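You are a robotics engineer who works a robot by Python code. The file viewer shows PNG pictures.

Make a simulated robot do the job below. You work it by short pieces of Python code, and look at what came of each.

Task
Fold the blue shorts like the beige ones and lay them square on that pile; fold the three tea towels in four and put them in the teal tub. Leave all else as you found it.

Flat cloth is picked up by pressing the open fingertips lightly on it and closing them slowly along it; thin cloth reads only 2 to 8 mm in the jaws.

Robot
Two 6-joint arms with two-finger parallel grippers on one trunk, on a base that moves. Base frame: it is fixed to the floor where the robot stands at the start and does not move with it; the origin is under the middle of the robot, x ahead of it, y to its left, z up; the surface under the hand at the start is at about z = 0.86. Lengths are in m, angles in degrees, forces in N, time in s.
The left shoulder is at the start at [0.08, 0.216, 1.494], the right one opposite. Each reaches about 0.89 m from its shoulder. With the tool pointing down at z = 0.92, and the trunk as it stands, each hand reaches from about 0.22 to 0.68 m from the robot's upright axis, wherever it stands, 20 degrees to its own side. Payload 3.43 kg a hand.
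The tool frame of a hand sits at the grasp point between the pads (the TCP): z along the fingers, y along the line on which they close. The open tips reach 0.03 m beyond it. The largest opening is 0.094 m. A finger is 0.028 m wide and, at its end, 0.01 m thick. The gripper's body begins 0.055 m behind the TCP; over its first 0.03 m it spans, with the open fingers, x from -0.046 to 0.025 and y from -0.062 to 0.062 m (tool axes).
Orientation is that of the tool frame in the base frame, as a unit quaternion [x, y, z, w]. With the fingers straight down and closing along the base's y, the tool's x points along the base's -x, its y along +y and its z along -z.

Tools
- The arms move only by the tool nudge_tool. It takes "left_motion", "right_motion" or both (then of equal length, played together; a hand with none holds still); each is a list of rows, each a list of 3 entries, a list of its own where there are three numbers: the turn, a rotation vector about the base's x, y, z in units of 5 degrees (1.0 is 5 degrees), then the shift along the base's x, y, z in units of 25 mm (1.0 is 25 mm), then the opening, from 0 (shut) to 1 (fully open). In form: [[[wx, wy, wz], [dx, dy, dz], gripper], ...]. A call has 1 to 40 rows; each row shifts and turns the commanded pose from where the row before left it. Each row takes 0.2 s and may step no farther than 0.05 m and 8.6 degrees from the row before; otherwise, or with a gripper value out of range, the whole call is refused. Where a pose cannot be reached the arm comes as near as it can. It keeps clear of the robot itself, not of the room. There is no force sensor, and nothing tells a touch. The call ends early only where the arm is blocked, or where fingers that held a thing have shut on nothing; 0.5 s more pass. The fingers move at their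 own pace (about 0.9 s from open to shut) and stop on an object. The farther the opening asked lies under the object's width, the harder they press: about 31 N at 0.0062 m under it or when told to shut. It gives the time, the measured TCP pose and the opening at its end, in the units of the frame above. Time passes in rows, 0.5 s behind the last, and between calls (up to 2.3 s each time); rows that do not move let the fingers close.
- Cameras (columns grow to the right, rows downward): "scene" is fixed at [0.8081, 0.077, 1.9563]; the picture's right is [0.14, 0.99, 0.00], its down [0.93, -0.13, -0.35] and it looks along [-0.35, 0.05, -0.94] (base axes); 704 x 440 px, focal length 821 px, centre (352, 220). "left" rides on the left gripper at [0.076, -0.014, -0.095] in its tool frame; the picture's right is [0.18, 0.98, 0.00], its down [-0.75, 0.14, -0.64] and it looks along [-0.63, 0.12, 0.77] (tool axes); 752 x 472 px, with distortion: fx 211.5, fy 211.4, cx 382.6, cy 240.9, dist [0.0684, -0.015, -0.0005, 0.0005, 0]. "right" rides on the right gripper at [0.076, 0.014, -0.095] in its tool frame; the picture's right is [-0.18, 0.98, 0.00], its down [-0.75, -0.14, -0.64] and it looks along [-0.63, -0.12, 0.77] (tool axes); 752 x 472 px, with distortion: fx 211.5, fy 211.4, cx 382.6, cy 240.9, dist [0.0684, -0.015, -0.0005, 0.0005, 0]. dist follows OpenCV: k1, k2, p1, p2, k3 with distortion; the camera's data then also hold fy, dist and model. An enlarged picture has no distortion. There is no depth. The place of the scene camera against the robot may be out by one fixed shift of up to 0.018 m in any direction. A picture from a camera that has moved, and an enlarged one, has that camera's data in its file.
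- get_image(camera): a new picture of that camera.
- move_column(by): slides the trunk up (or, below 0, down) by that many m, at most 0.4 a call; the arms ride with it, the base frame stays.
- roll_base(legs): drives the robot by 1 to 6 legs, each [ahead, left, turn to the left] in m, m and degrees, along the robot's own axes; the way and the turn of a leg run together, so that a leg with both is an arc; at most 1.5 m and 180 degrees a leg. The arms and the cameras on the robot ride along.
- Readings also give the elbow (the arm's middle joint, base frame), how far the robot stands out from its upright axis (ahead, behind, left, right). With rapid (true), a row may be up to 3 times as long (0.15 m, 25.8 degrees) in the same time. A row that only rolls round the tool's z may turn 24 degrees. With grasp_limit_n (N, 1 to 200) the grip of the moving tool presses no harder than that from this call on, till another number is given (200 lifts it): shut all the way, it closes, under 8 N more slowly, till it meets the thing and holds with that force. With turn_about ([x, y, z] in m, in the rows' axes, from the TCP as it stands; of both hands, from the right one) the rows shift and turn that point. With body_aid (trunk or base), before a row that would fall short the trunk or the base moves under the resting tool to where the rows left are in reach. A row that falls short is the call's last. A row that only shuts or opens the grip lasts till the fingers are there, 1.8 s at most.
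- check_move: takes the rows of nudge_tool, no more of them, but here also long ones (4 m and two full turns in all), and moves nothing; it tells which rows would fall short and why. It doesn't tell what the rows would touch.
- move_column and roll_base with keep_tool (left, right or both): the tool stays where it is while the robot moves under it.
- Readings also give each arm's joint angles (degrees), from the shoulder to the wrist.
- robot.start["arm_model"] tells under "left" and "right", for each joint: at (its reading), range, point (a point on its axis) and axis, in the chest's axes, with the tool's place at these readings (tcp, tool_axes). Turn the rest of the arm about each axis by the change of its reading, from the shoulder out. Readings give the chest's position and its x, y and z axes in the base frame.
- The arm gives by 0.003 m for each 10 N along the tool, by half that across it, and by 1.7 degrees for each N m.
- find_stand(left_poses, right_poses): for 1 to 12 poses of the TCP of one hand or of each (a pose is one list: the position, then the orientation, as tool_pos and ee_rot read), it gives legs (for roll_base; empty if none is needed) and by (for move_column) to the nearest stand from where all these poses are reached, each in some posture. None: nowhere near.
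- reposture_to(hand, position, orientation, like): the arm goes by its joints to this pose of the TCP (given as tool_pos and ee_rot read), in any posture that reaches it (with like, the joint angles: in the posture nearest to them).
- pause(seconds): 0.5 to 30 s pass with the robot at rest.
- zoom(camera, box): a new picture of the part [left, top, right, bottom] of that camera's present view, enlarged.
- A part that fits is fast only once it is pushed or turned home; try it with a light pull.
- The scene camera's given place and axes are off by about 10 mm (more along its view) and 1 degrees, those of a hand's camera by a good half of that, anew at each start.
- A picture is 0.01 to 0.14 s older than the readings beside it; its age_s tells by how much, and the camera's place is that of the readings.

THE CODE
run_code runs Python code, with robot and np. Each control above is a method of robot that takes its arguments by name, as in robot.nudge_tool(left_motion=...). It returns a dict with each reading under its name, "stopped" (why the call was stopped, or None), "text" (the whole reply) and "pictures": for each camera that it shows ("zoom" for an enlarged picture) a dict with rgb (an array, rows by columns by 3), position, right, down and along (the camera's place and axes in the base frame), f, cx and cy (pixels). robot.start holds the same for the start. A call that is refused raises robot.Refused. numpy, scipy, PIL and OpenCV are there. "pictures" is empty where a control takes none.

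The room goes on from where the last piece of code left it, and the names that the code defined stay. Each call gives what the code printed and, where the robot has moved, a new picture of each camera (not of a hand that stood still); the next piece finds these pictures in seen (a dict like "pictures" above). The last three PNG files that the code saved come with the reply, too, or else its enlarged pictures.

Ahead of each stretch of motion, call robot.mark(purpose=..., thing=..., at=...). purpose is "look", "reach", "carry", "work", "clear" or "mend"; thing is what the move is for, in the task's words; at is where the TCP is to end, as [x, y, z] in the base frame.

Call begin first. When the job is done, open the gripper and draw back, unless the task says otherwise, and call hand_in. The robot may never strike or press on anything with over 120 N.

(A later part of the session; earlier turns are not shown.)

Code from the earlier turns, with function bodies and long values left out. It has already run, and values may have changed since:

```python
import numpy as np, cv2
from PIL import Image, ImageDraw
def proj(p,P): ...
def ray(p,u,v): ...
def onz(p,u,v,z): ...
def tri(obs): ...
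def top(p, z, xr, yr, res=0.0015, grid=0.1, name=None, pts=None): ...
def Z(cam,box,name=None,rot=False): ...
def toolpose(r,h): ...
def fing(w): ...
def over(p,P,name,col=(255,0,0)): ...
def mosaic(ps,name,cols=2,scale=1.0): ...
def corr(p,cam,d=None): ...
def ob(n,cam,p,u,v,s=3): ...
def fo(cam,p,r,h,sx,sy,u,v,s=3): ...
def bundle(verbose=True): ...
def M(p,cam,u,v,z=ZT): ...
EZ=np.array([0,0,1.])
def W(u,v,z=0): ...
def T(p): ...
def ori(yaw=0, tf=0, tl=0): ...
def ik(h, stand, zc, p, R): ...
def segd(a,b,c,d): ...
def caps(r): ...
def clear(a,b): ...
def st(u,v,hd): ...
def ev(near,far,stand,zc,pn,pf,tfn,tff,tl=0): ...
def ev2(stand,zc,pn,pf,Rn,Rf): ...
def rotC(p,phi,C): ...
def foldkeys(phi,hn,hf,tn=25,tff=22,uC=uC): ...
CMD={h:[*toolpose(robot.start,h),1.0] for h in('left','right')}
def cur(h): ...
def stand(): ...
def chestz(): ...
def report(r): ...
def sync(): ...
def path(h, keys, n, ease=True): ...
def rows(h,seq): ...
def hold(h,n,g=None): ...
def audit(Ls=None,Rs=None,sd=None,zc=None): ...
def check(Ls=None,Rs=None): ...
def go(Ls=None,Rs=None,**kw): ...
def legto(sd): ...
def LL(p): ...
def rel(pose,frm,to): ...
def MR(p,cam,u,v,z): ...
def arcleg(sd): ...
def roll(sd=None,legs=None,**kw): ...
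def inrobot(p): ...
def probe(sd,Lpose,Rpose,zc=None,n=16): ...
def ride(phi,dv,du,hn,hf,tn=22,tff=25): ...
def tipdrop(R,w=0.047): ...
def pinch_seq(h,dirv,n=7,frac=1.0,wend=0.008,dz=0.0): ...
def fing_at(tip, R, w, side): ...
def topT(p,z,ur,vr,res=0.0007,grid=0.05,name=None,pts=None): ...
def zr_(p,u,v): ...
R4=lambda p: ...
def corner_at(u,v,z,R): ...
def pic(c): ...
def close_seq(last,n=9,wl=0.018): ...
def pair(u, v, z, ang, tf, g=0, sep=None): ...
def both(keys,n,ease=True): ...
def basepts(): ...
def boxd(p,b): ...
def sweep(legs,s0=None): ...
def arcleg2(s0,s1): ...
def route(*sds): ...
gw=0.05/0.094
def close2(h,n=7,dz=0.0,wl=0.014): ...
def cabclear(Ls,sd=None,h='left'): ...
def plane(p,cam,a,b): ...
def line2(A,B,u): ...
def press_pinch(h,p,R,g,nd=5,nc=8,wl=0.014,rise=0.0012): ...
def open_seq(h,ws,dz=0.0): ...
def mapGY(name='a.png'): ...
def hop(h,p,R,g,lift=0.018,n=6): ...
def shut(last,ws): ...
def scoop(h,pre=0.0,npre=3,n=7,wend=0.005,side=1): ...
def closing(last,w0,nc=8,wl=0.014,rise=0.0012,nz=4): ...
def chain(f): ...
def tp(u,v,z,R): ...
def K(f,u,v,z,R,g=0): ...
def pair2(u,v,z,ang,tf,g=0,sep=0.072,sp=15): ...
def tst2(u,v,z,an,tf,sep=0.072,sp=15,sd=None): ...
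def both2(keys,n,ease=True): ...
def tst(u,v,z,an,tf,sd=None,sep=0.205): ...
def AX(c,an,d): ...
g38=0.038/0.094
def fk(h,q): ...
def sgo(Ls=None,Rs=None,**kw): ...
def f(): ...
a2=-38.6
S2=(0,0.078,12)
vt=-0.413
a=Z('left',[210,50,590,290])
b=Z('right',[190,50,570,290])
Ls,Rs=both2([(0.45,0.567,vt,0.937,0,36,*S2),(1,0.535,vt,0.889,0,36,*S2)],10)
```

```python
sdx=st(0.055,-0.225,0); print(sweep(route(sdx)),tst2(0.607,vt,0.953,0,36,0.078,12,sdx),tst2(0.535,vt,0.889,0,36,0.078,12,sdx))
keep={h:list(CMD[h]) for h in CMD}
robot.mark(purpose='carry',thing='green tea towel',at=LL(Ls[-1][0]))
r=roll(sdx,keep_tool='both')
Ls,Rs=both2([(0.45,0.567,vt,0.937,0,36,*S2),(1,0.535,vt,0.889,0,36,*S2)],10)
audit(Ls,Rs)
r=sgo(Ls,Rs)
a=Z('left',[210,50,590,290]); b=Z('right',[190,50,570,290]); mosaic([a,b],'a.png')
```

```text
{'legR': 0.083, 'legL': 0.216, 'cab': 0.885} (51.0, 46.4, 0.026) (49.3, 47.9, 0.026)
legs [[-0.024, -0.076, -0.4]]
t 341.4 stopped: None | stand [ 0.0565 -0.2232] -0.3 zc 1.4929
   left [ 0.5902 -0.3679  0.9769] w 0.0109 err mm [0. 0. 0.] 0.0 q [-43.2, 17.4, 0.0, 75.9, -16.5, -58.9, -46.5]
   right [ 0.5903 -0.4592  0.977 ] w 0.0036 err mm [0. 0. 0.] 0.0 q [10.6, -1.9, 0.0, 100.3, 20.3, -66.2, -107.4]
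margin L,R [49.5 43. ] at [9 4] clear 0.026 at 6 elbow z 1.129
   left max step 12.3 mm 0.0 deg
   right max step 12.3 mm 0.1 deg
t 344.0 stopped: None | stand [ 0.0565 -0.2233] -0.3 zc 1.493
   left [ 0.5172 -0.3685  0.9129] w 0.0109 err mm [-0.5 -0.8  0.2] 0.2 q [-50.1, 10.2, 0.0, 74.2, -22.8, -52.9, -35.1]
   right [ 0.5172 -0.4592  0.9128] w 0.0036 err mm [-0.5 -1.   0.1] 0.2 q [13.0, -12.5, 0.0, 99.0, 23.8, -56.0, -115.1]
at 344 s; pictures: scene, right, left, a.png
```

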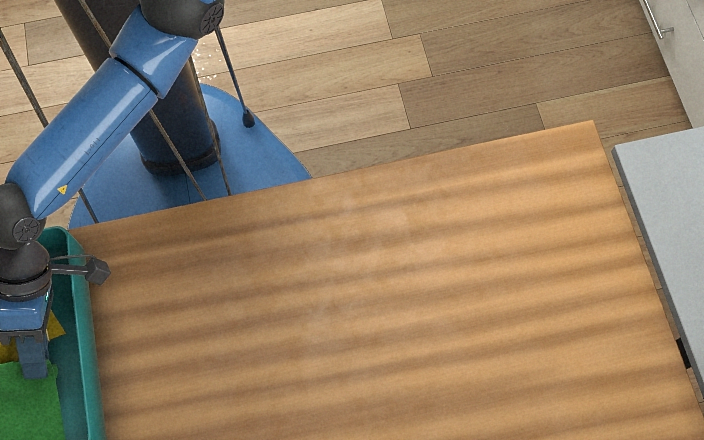

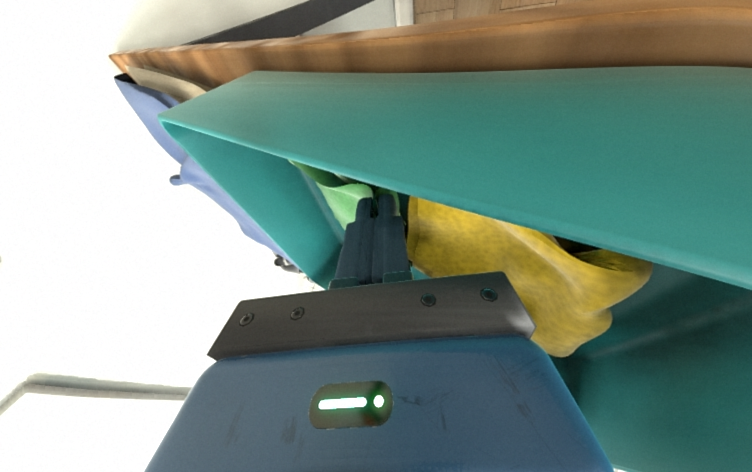

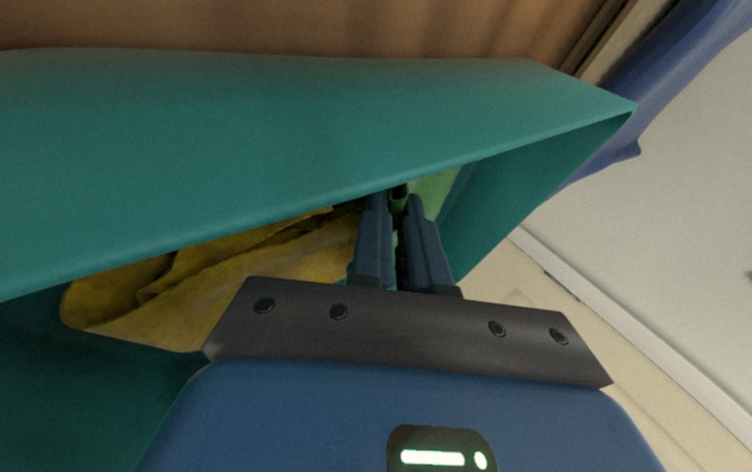

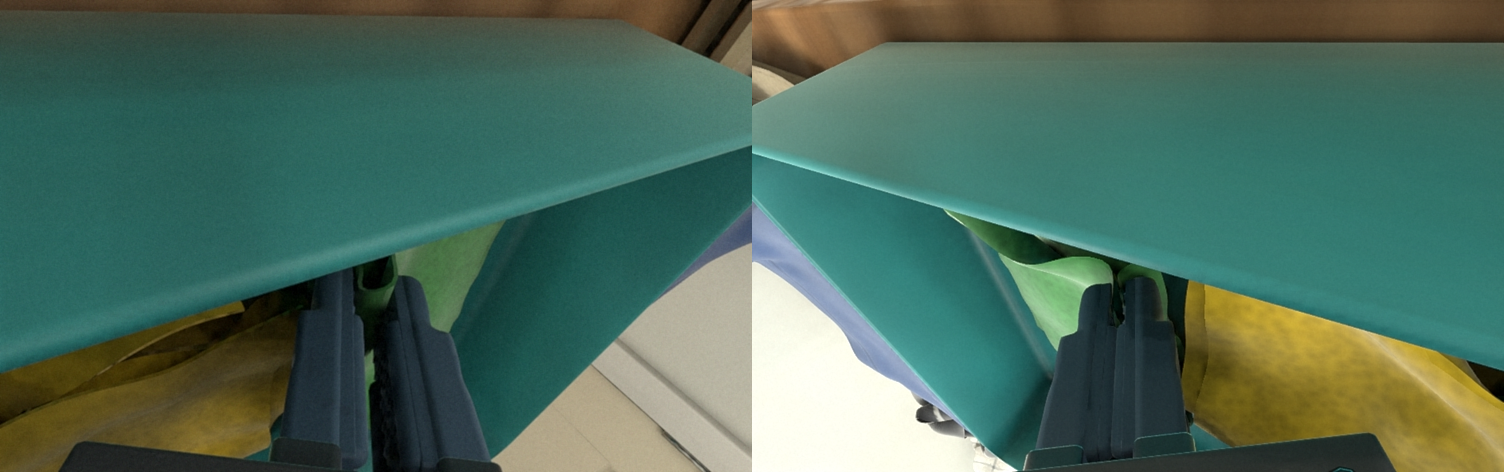

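```python
g28=0.028/0.094
Ls,Rs=both2([(0.22,0.533,vt,0.893,0,36,g28,0.078,12),(0.42,0.508,vt,0.912,0,35,g28,0.078,12),(0.7,0.50,vt+0.004,0.965,0,24,g28,0.095,9),(1,0.52,vt+0.06,1.01,0,14,gw,0.15,2)],16,False)
audit(Ls,Rs)
robot.mark(purpose='clear',thing='green tea towel',at=LL(Ls[-1][0]))
r=sgo(Ls,Rs)
pr=corr(pic('right'),'right'); pl=corr(pic('left'),'left')
A=topT(pl,0.878,(0.34,0.68),(-0.54,-0.28),0.00045,0.05); B=topT(pr,0.878,(0.34,0.68),(-0.54,-0.28),0.00045,0.05)
Image.fromarray(np.hstack([A,B])).save('b.png')
```

```text
margin L,R [14.1 12.7] at [15 15] clear 0.026 at 5 elbow z 1.129
   left max step 26.1 mm 3.2 deg
   right max step 15.6 mm 3.2 deg
t 348.9 stopped: None | stand [ 0.0565 -0.2233] -0.3 zc 1.493
   left [ 0.5128 -0.2769  1.0389] w 0.0497 err mm [ 0.1  0.1 -0.2] 0.3 q [-38.4, 12.1, 0.0, 101.2, -7.2, -100.7, -53.7]
   right [ 0.5125 -0.4293  1.0386] w 0.0502 err mm [-0.3 -0.2 -0.5] 0.4 q [-0.7, -1.7, 0.0, 118.0, 1.8, -102.0, -89.2]
at 349 s; pictures: scene, right, left, b.png
```

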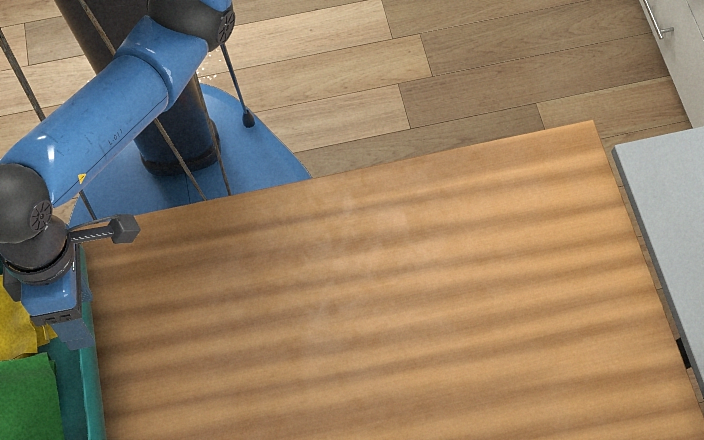

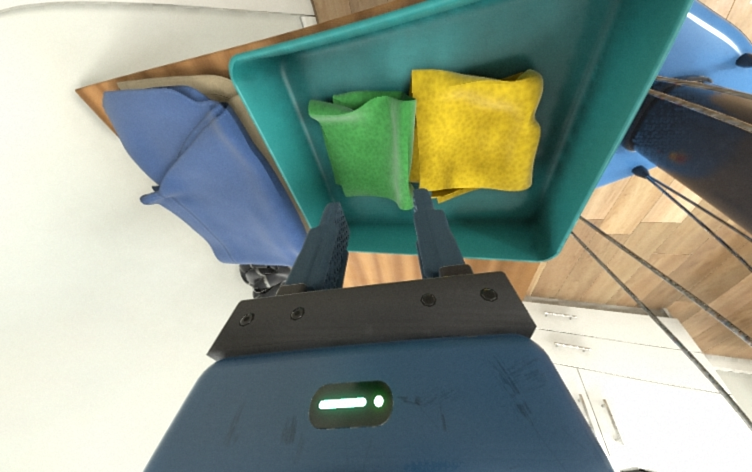

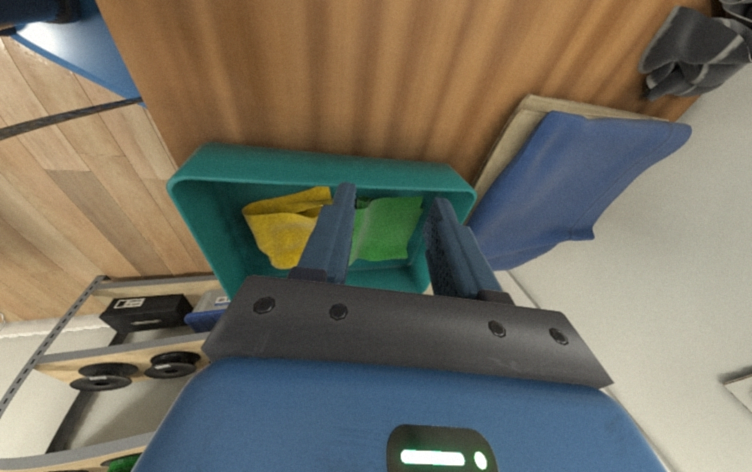

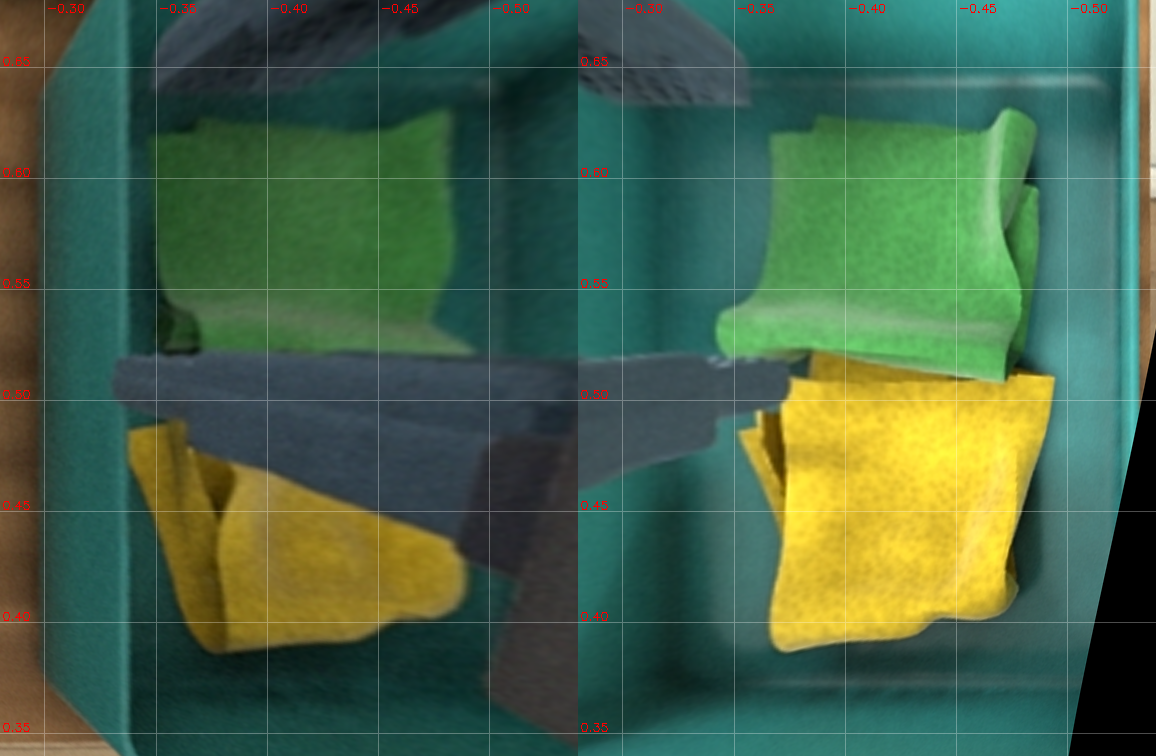

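```python
zr=corr(Z('right',[290,60,560,230],'a.png'),'right')
zl=corr(Z('left',[230,170,450,290],'b.png'),'left')
zs=corr(Z('scene',[0,330,130,440],'c.png',rot=True),'scene')
```

```text
at 349 s; pictures: a.png, b.png, c.png
```

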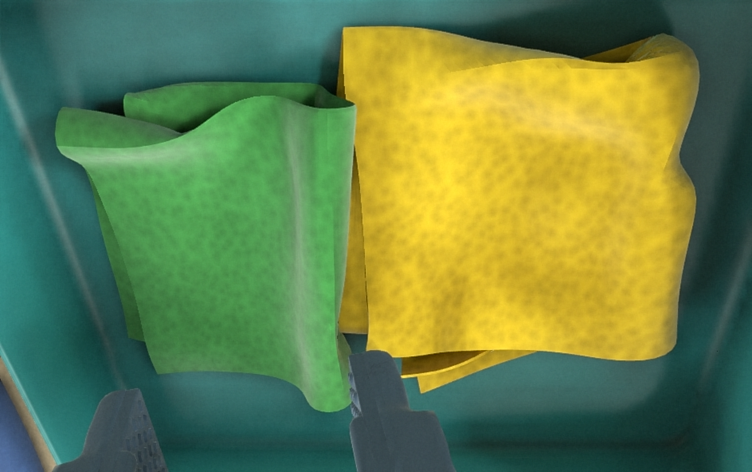

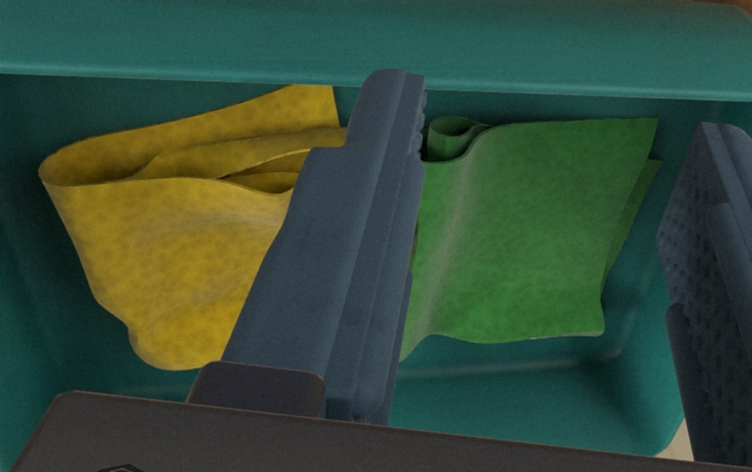

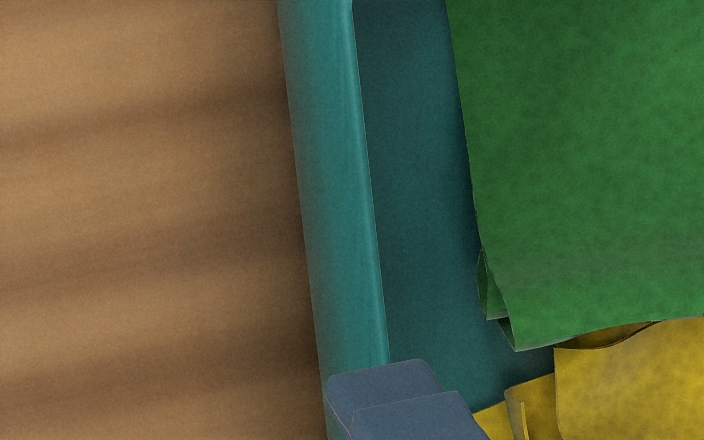

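```python
X,e=tri([(zs,703-516,439-350),(zr,330,411)]); print('crest L',T(X),np.round(e,4))
X,e=tri([(zr,354,104),(zl,402,360)]); print('crest R',T(X),np.round(e,4))
X,e=tri([(zr,158,373),(zl,657,118)]); print('top corner',T(X),np.round(e,4))
X,e=tri([(zr,128,338),(zl,662,161)]); print('2nd corner',T(X),np.round(e,4))
X,e=tri([(zr,57,140),(zl,603,333)]); print('far right',T(X),np.round(e,4))
for z in (0.865,0.872): print(T(onz(zr,125,95,z)))
X,e=tri([(zr,672,352),(zl,42,172)]); print('yellow fold L',T(X),np.round(e,4))
X,e=tri([(zr,690,50),(zl,150,366)]); print('yellow fold R',T(X),np.round(e,4))
```

```text
crest L [ 0.5207 -0.3573  0.9041] [0.0037 0.0037]
crest R [ 0.5128 -0.4739  0.8936] [0.0068 0.0068]
top corner [ 0.6278 -0.3568  0.8627] [0.0003 0.0003]
2nd corner [ 0.6378 -0.3792  0.8637] [0. 0.]
far right [ 0.6272 -0.4761  0.8831] [0.0006 0.0006]
[ 0.6008 -0.4849  0.865 ]
[ 0.5973 -0.4857  0.872 ]
yellow fold L [ 0.3892 -0.3726  0.884 ] [0.0005 0.0005]
yellow fold R [ 0.4091 -0.474   0.8882] [0.0006 0.0006]
at 349 s; pictures: none, as the robot has not moved
```

```python
vt=-0.416; S3=(0,0.076,12)
Ls,Rs=both2([(0.3,0.535,vt+0.012,0.955,0,8,0,0.10,9),(0.52,0.533,vt,0.912,0,6,*S3),(0.68,0.518,vt,0.893,0,6,*S3),(0.86,0.501,vt,0.879,0,6,*S3),(1,0.499,vt,0.874,0,6,*S3)],17,False)
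Ls+=[Ls[-1]]*2; Rs+=[Rs[-1]]*2
def f():
    CMD['left']=list(Ls[-1]); CMD['right']=list(Rs[-1])
    return both2([(0.5,0.497,vt,0.905,0,6,*S3),(1,0.455,vt,0.955,4,6,0,0.08,11)],7)
L2_,R2_=chain(f); Ls+=L2_; Rs+=R2_
audit(Ls,Rs)
robot.mark(purpose='work',thing='green tea towel',at=LL(Ls[16][0]))
r=sgo(Ls,Rs)
a=Z('left',[210,50,630,290]); b=Z('right',[150,50,570,290]); mosaic([a,b],'a.png')
zs=corr(Z('scene',[0,300,160,440],'c.png',rot=True),'scene')
```

```text
margin L,R [16.4 11.4] at [ 0 25] clear 0.024 at 9 elbow z 1.129
   left max step 22.7 mm 2.2 deg
   right max step 21.0 mm 2.2 deg
t 354.6 stopped: None | stand [ 0.0564 -0.2233] -0.3 zc 1.493
   left [ 0.449  -0.3701  0.9849] w 0.0 err mm [0.2 0.5 0.6] 0.3 q [-47.9, 12.9, 0.0, 90.3, 2.2, -90.7, -37.9]
   right [ 0.4538 -0.4625  0.9844] w 0.0 err mm [-1.2 -0.8  0.1] 0.3 q [11.9, -6.9, 0.0, 113.5, 12.8, -103.5, -103.3]
at 355 s; pictures: scene, right, left, a.png, c.png
```

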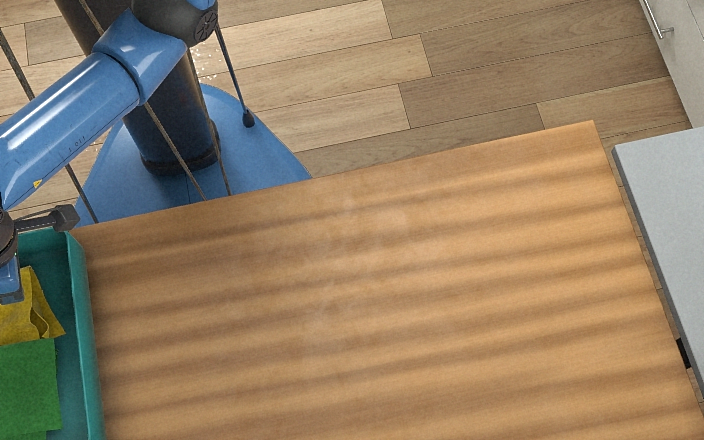

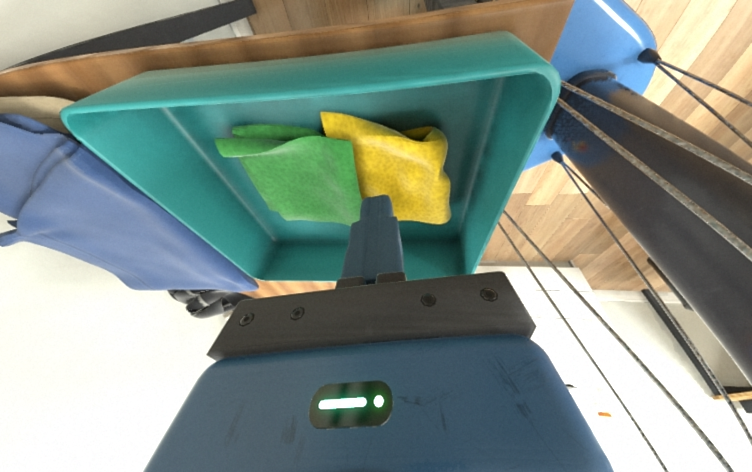

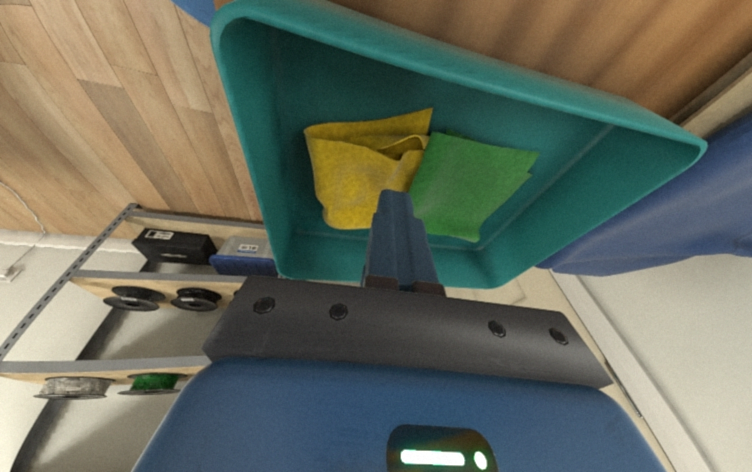

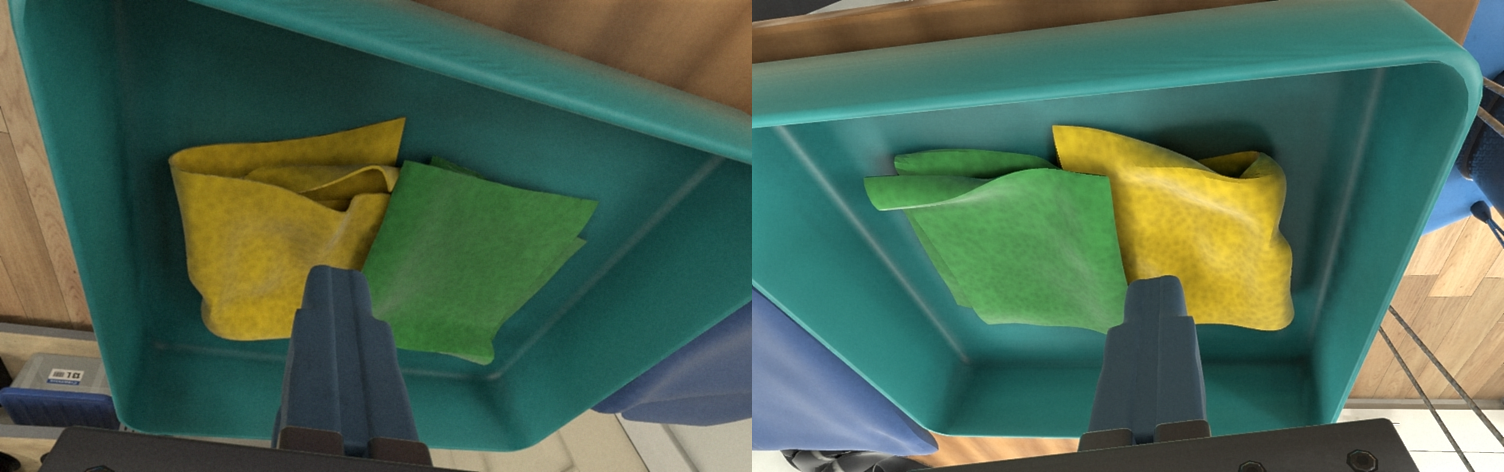

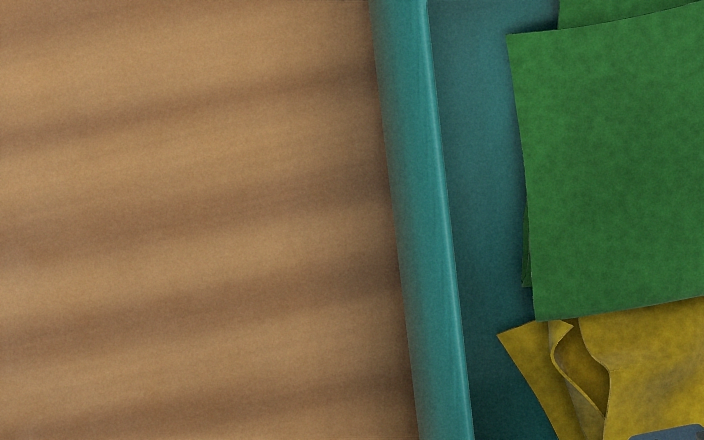

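```python
zl=corr(Z('left',[290,95,470,240],'a.png'),'left'); zr=corr(Z('right',[300,100,480,235],'b.png'),'right')
zs=corr(Z('scene',[0,250,130,360],'c.png',rot=True),'scene')
```

```text
at 355 s; pictures: a.png, b.png, c.png
```

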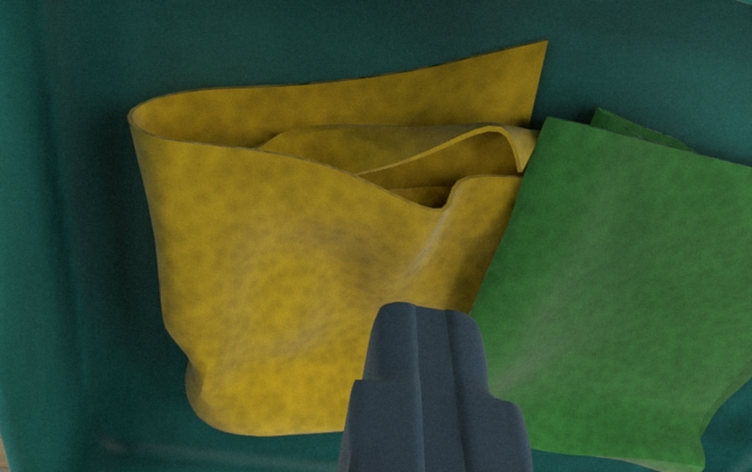

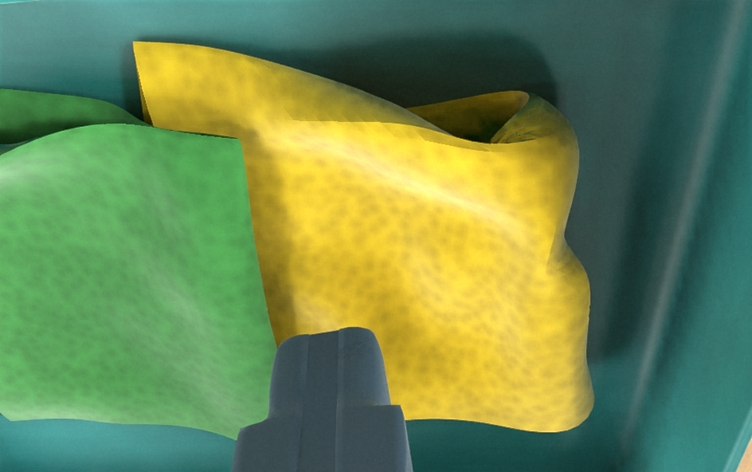

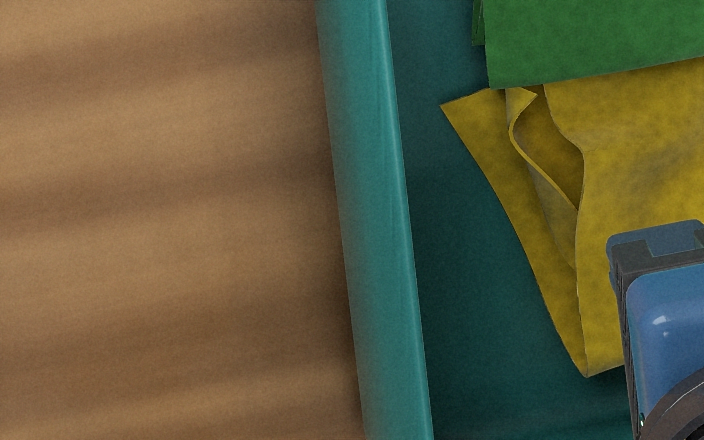

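```python
A=topT(zl,0.8638,(0.37,0.52),(-0.43,-0.31),0.0002,0.01); B=topT(zs,0.8638,(0.37,0.52),(-0.43,-0.31),0.0002,0.01)
Image.fromarray(np.hstack([A,B])).save('a.png')
for nm,p1,p2 in [('K1',(547,41),(703-441,439-106)),('green corner',(547,117),(703-489,439-88)),('curl top',(500,128),(703-511,439-133))]:
    X,e=tri([(zl,*p1),(zs,*p2)]); print(nm,T(X),np.round(e,4))
```

```text
K1 [ 0.486  -0.3413  0.8654] [0. 0.]
green corner [ 0.4909 -0.3556  0.8733] [0.0004 0.0004]
curl top [ 0.4767 -0.3581  0.8816] [0.0002 0.0002]
at 355 s; pictures: a.png
```

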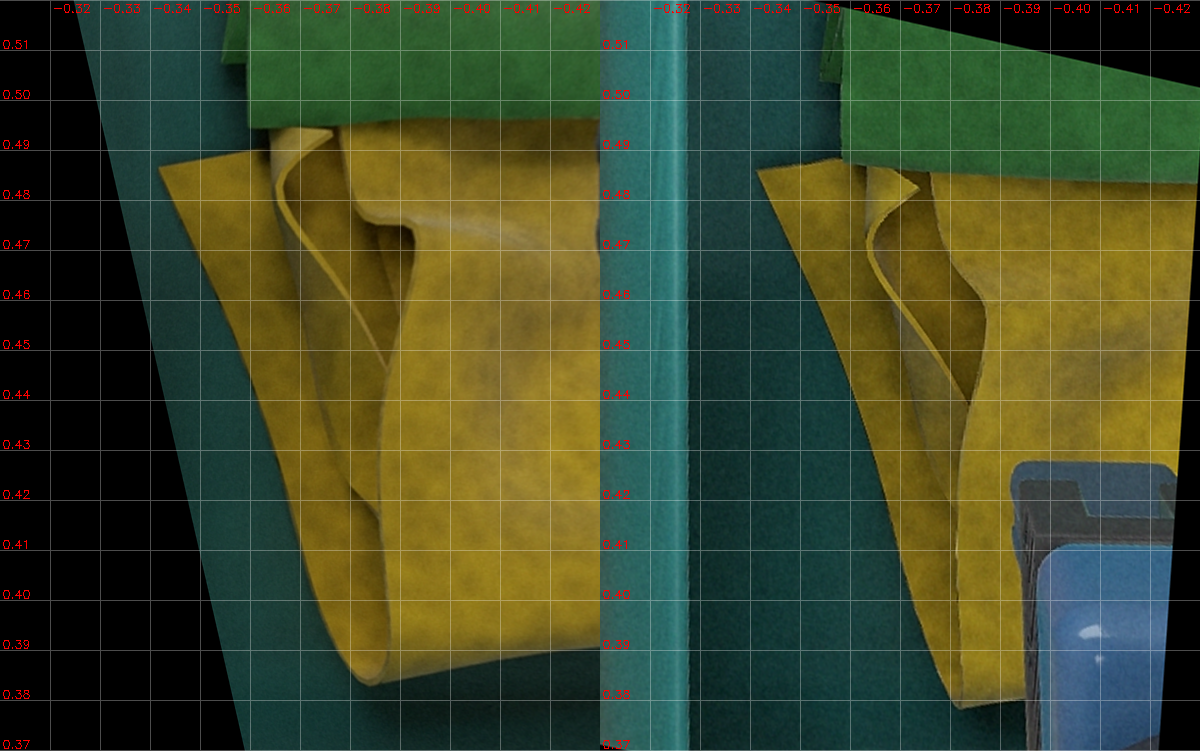

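```python
RK=ori(-70,0,1.5); pk=tp(0.4537,-0.354,0.862,RK)
Ls=path('left',[(0.45,pk+EZ*0.05,RK,g38),(0.8,pk+EZ*0.01,RK,g38),(1,pk,RK,g38)],11)
Ls+=closing(Ls[-1],0.038,nc=6)
Rp=ori(90,10,6)
Rs=path('right',[(0.5,tp(0.49,-0.505,0.985,Rp),Rp,g38),(1,tp(0.49,-0.505,0.985,Rp),Rp,g38)],len(Ls))
audit(Ls,Rs)
robot.mark(purpose='mend',thing='yellow tea towel',at=LL(pk))
r=sgo(Ls,Rs)
a=Z('left',[300,110,500,240],'a.png')
```

```text
margin L,R [18.9 11. ] at [3 8] clear 0.031 at 0 elbow z 1.129
   left max step 14.3 mm 5.5 deg
   right max step 7.6 mm 1.0 deg
t 364.2 stopped: None | stand [ 0.0565 -0.2233] -0.3 zc 1.493
   left [ 0.4549 -0.3563  0.8968] w 0.0036 err mm [ 1.3 -1.4  3.6] 0.7 q [-47.5, 20.6, 0.0, 64.3, -0.7, -85.5, -22.5]
   right [ 0.4838 -0.508   1.0148] w 0.038 err mm [-1.  -0.   0.4] 0.3 q [15.6, -2.8, 0.0, 115.1, 8.5, -104.0, -102.6]
at 364 s; pictures: scene, right, left, a.png
```

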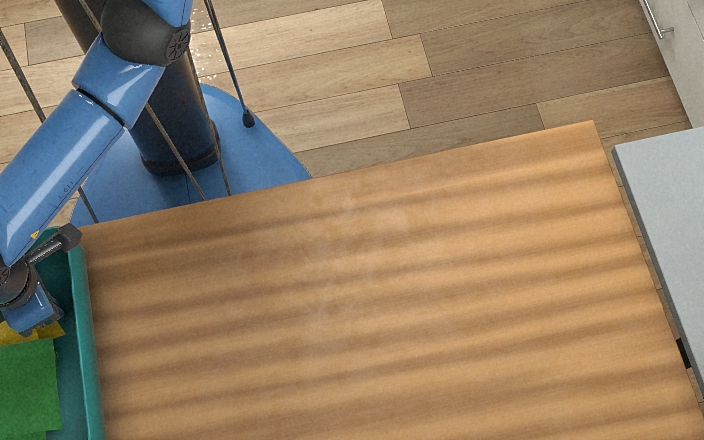

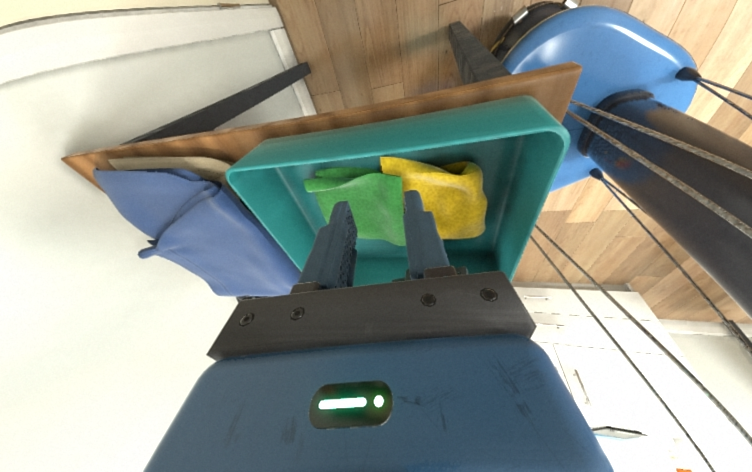

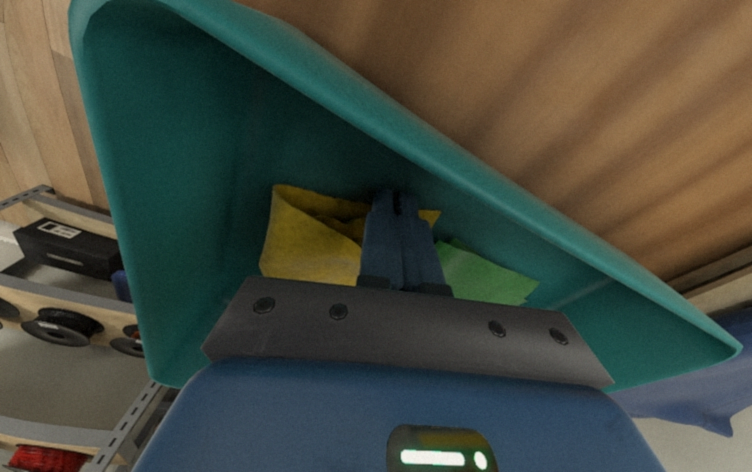

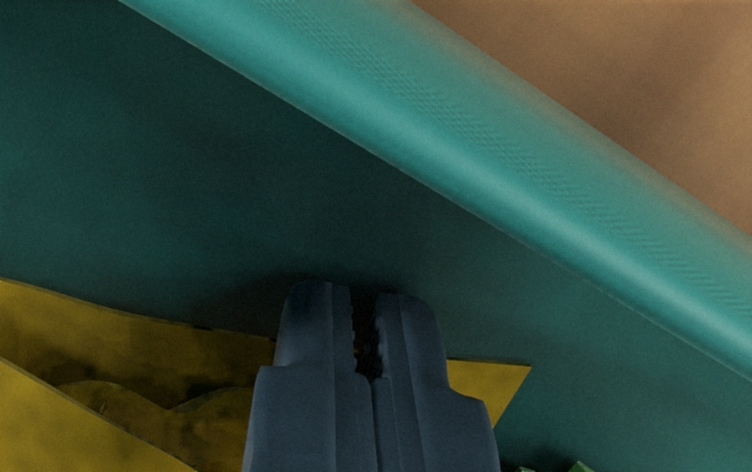

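```python
zl=corr(Z('left',[255,160,475,300],'b.png'),'left'); zs=corr(Z('scene',[0,280,100,370],'c.png',rot=True),'scene')
A=topT(zl,0.8645,(0.37,0.52),(-0.43,-0.31),0.0002,0.01); B=topT(zs,0.8645,(0.37,0.52),(-0.43,-0.31),0.0002,0.01)
Image.fromarray(np.hstack([A,B])).save('a.png')
```

```text
at 364 s; pictures: b.png, c.png, a.png
```

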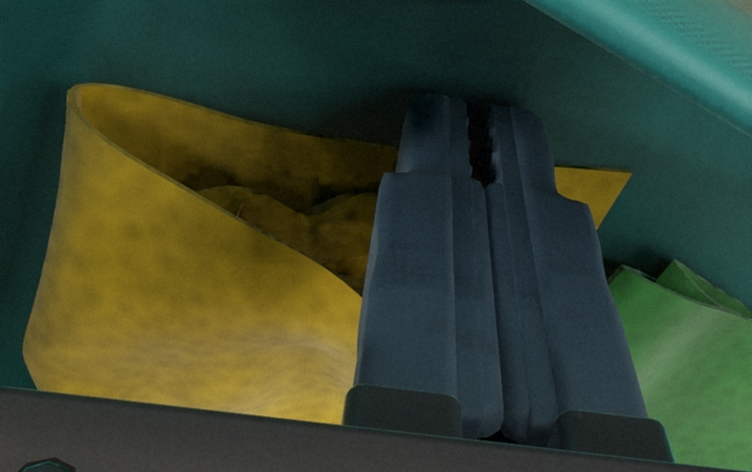

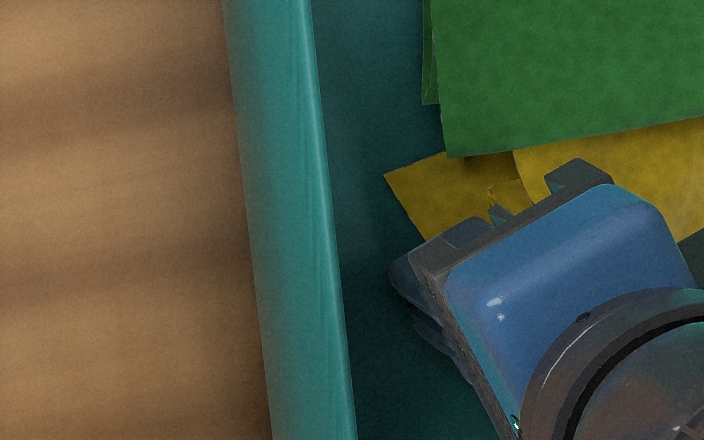

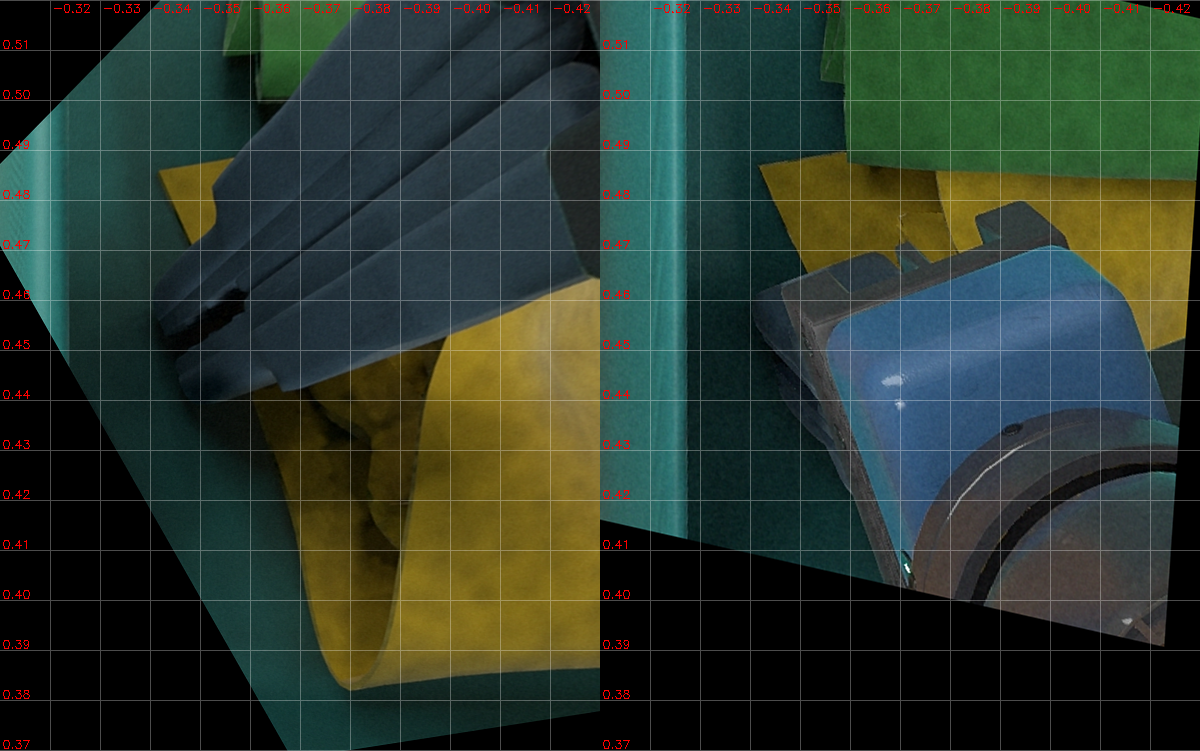

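```python
Ls=path('left',[K(0.4,0.425,-0.348,0.895,ori(-72,1,0)),K(1,0.415,-0.325,1.0,ori(-78,12,-4))],12)
audit(Ls,None)
robot.mark(purpose='mend',thing='yellow tea towel',at=LL(Ls[-1][0]))
r=sgo(Ls,None)
a=Z('left',[230,90,570,300]); b=Z('right',[250,90,560,290]); mosaic([a,b],'a.png')
```

```text
margin L,R [12. 11.] at [11  0] clear 0.061 at 0 elbow z 1.129
   left max step 18.1 mm 2.3 deg
t 367.1 stopped: None | stand [ 0.0565 -0.2233] -0.3 zc 1.493
   left [ 0.4086 -0.3221  1.0293] w 0.0023 err mm [-0.2  0.8  0. ] 0.1 q [-52.2, 5.6, 0.0, 108.1, -7.2, -102.8, -27.3]
   right [ 0.4846 -0.5084  1.014 ] w 0.038 err mm [-0.2 -0.3 -0.4] 0.2 q [15.7, -2.8, 0.0, 115.0, 8.5, -103.9, -102.6]
at 368 s; pictures: scene, left, a.png
```

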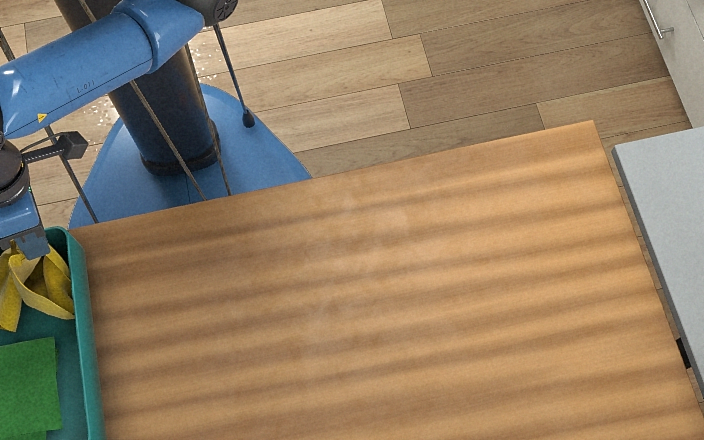

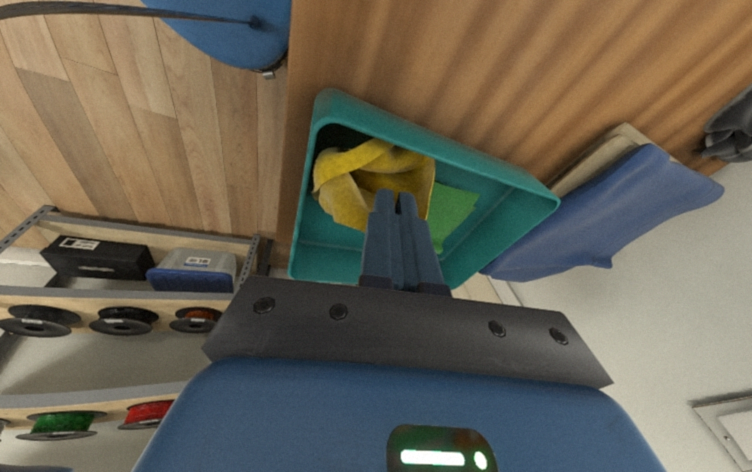

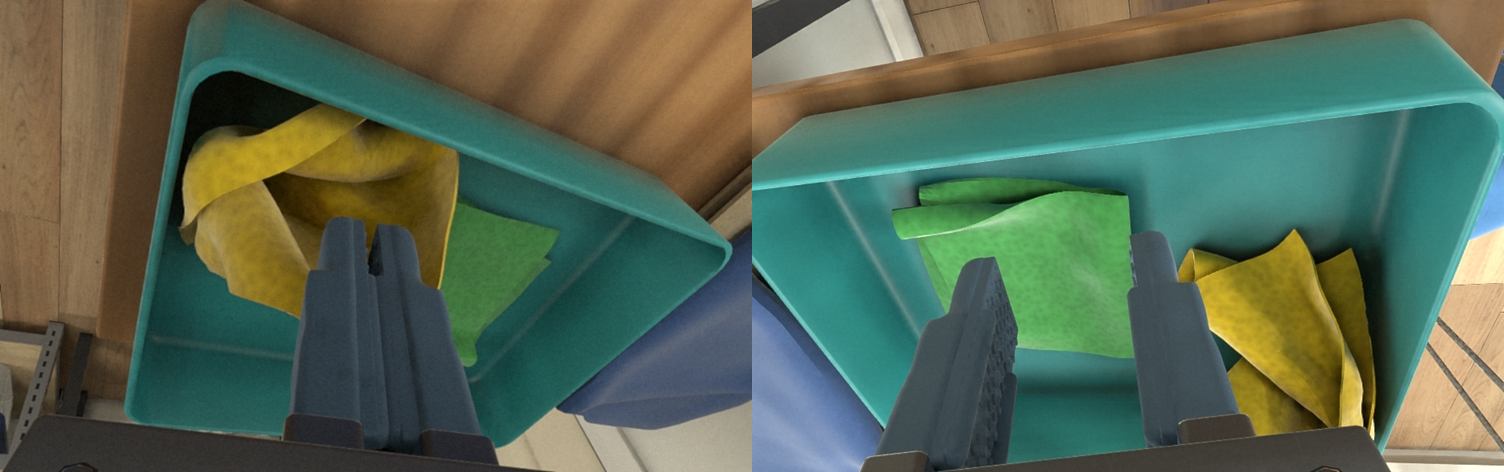

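```python
Ls=path('left',[K(0.35,0.50,-0.29,1.12,ori(-84,27,-4)),K(0.65,0.58,-0.19,1.20,ori(-90,38,0)),K(1,0.61,-0.02,1.21,ori(-90,40,0))],20)
Rp=ori(90,4,10)
Rs=path('right',[(0.35,tp(0.49,-0.50,0.985,ori(90,10,6)),ori(90,10,6),g38),(1,tp(0.50,-0.24,0.975,ori(90,8,0)),ori(90,8,0),g38)],20)
audit(Ls,Rs)
robot.mark(purpose='mend',thing='yellow tea towel',at=LL(Ls[-1][0]))
r=sgo(Ls,Rs)
a=Z('left',[230,60,570,280],'a.png'); zs=Z('scene',[200,250,480,440],'b.png',rot=True)
```

```text
margin L,R [ 5.5 11. ] at [9 0] clear 0.09 at 0 elbow z 1.129
   left max step 33.8 mm 3.7 deg
   right max step 28.7 mm 0.7 deg
t 372.2 stopped: None | stand [ 0.0565 -0.2232] -0.3 zc 1.493
   left [ 0.5915 -0.0197  1.2326] w 0.0023 err mm [ 0.8  0.4 -0.4] 0.3 q [-2.1, 12.6, 0.0, 133.3, -1.8, -105.8, -88.7]
   right [ 0.4956 -0.2398  1.0047] w 0.038 err mm [-0.3  0.2 -0. ] 0.2 q [-31.2, 6.3, 0.0, 103.2, -4.3, -102.7, -60.1]
at 374 s; pictures: scene, right, left, a.png, b.png
```

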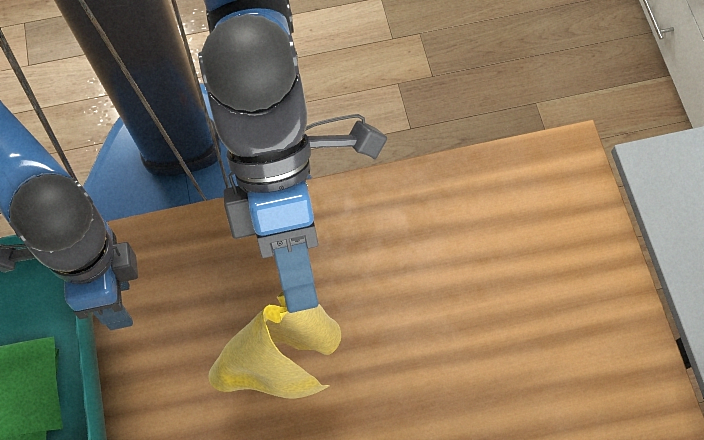

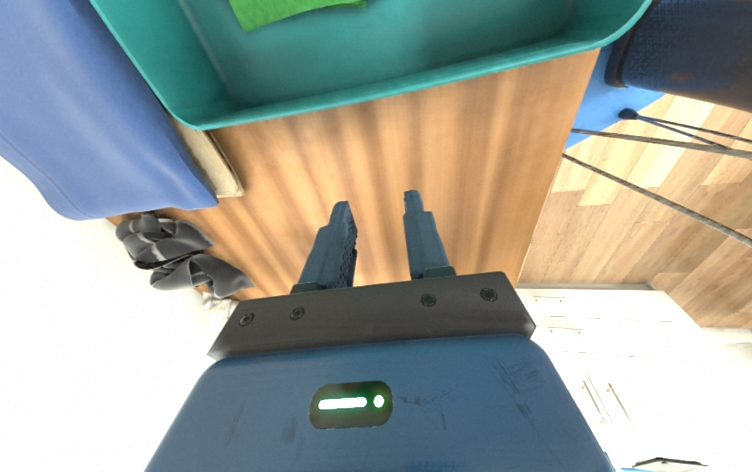

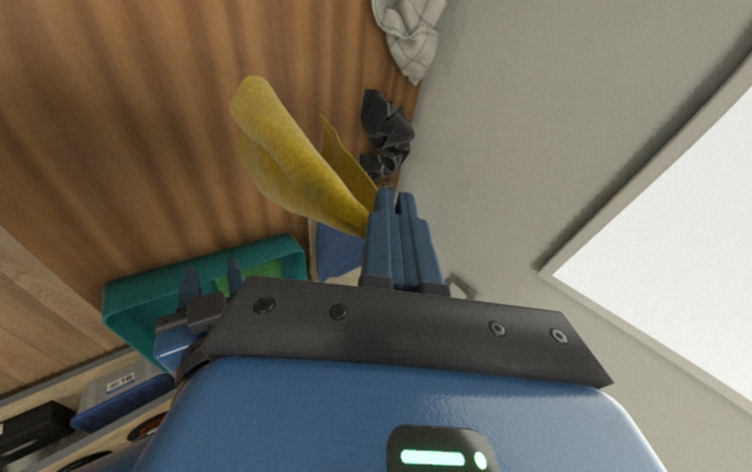

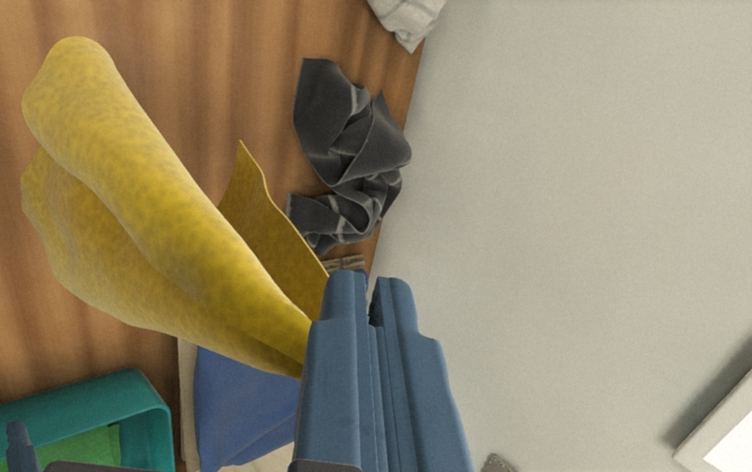

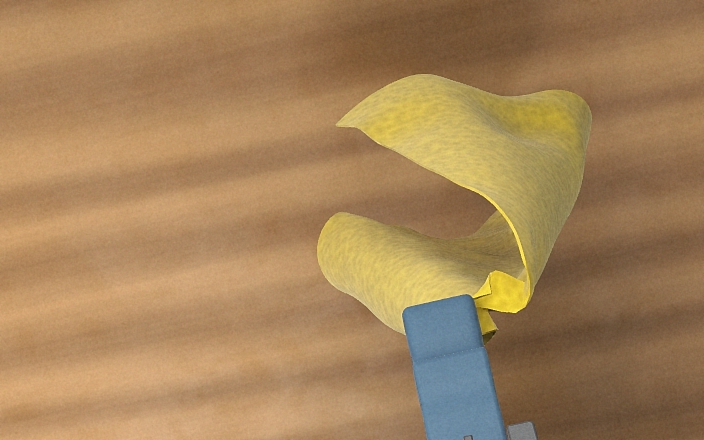

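```python
ps=corr(pic('scene'),'scene')
for nm,px,z in(('Kf',(329,386),0.98),('right lobe',(209,375),0.95),('left lobe',(341,335),0.97),('near bit',(282,297),0.98)): print(nm,T(onz(ps,*px,z)))
Rq=ori(90,0,58)
Rs=path('right',[(1,tp(0.55,-0.185,1.0,Rq),Rq,0.06/0.094)],10)
audit(None,Rs)
robot.mark(purpose='mend',thing='yellow tea towel',at=LL(Rs[-1][0]))
r=sgo(None,Rs)
zr=corr(Z('right',[200,40,600,300],'a.png',rot=True),'right')
```

```text
Kf [ 0.652  -0.0107  0.98  ]
right lobe [ 0.6019 -0.1503  0.95  ]
left lobe [0.5934 0.0164 0.97  ]
near bit [ 0.5338 -0.0441  0.98  ]
margin L,R [ 8.9 13.8] at [0 0] clear 0.152 at 0 elbow z 1.136
   right max step 7.8 mm 7.3 deg
t 379.9 stopped: None | stand [ 0.0565 -0.2233] -0.3 zc 1.493
   left [ 0.5915 -0.02    1.2325] w 0.0023 err mm [ 0.8  0.1 -0.5] 0.3 q [-2.1, 12.6, 0.0, 133.3, -1.9, -105.9, -88.7]
   right [ 0.5499 -0.2108  1.0157] w 0.0601 err mm [-0.1 -0.3 -0.2] 0.3 q [-7.7, 10.1, 0.0, 83.4, 57.4, -85.5, -82.8]
at 381 s; pictures: scene, right, a.png
```

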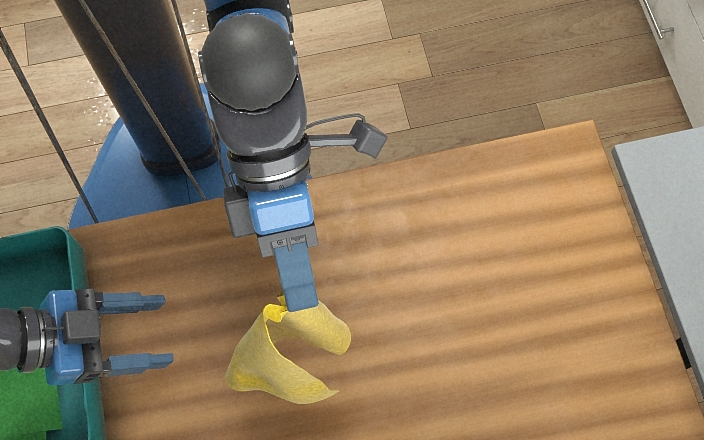

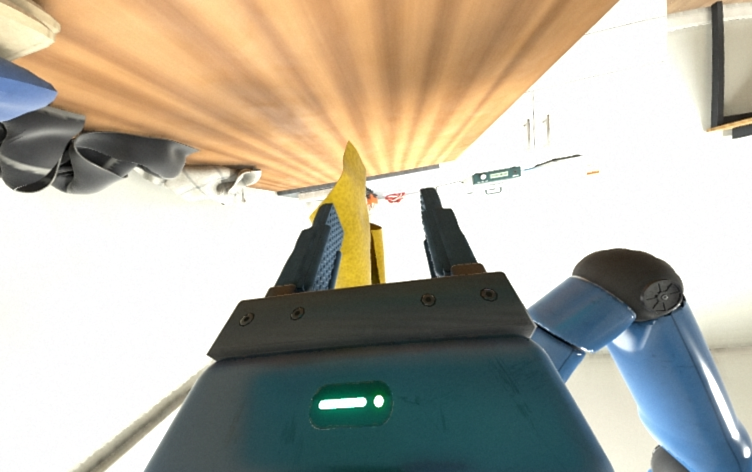

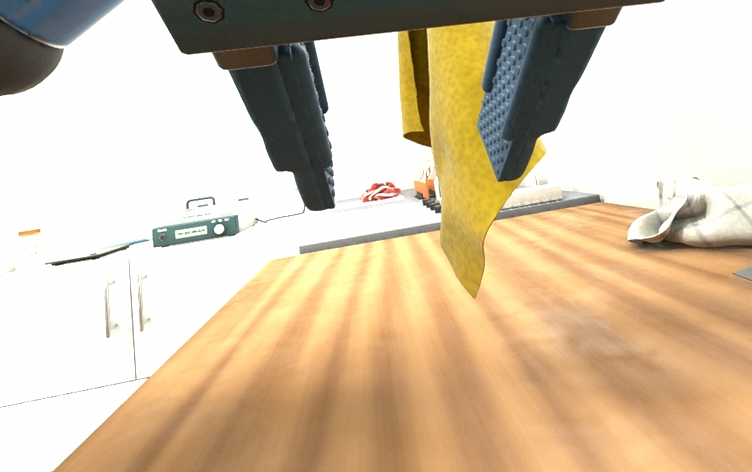

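```python
zr=corr(Z('right',[325,200,435,290],'a.png'),'right')
zl=corr(Z('left',[210,60,440,260],'b.png'),'left')
zs=corr(Z('scene',[220,280,380,410],'c.png'),'scene')
```

```text
at 382 s; pictures: a.png, b.png, c.png
```

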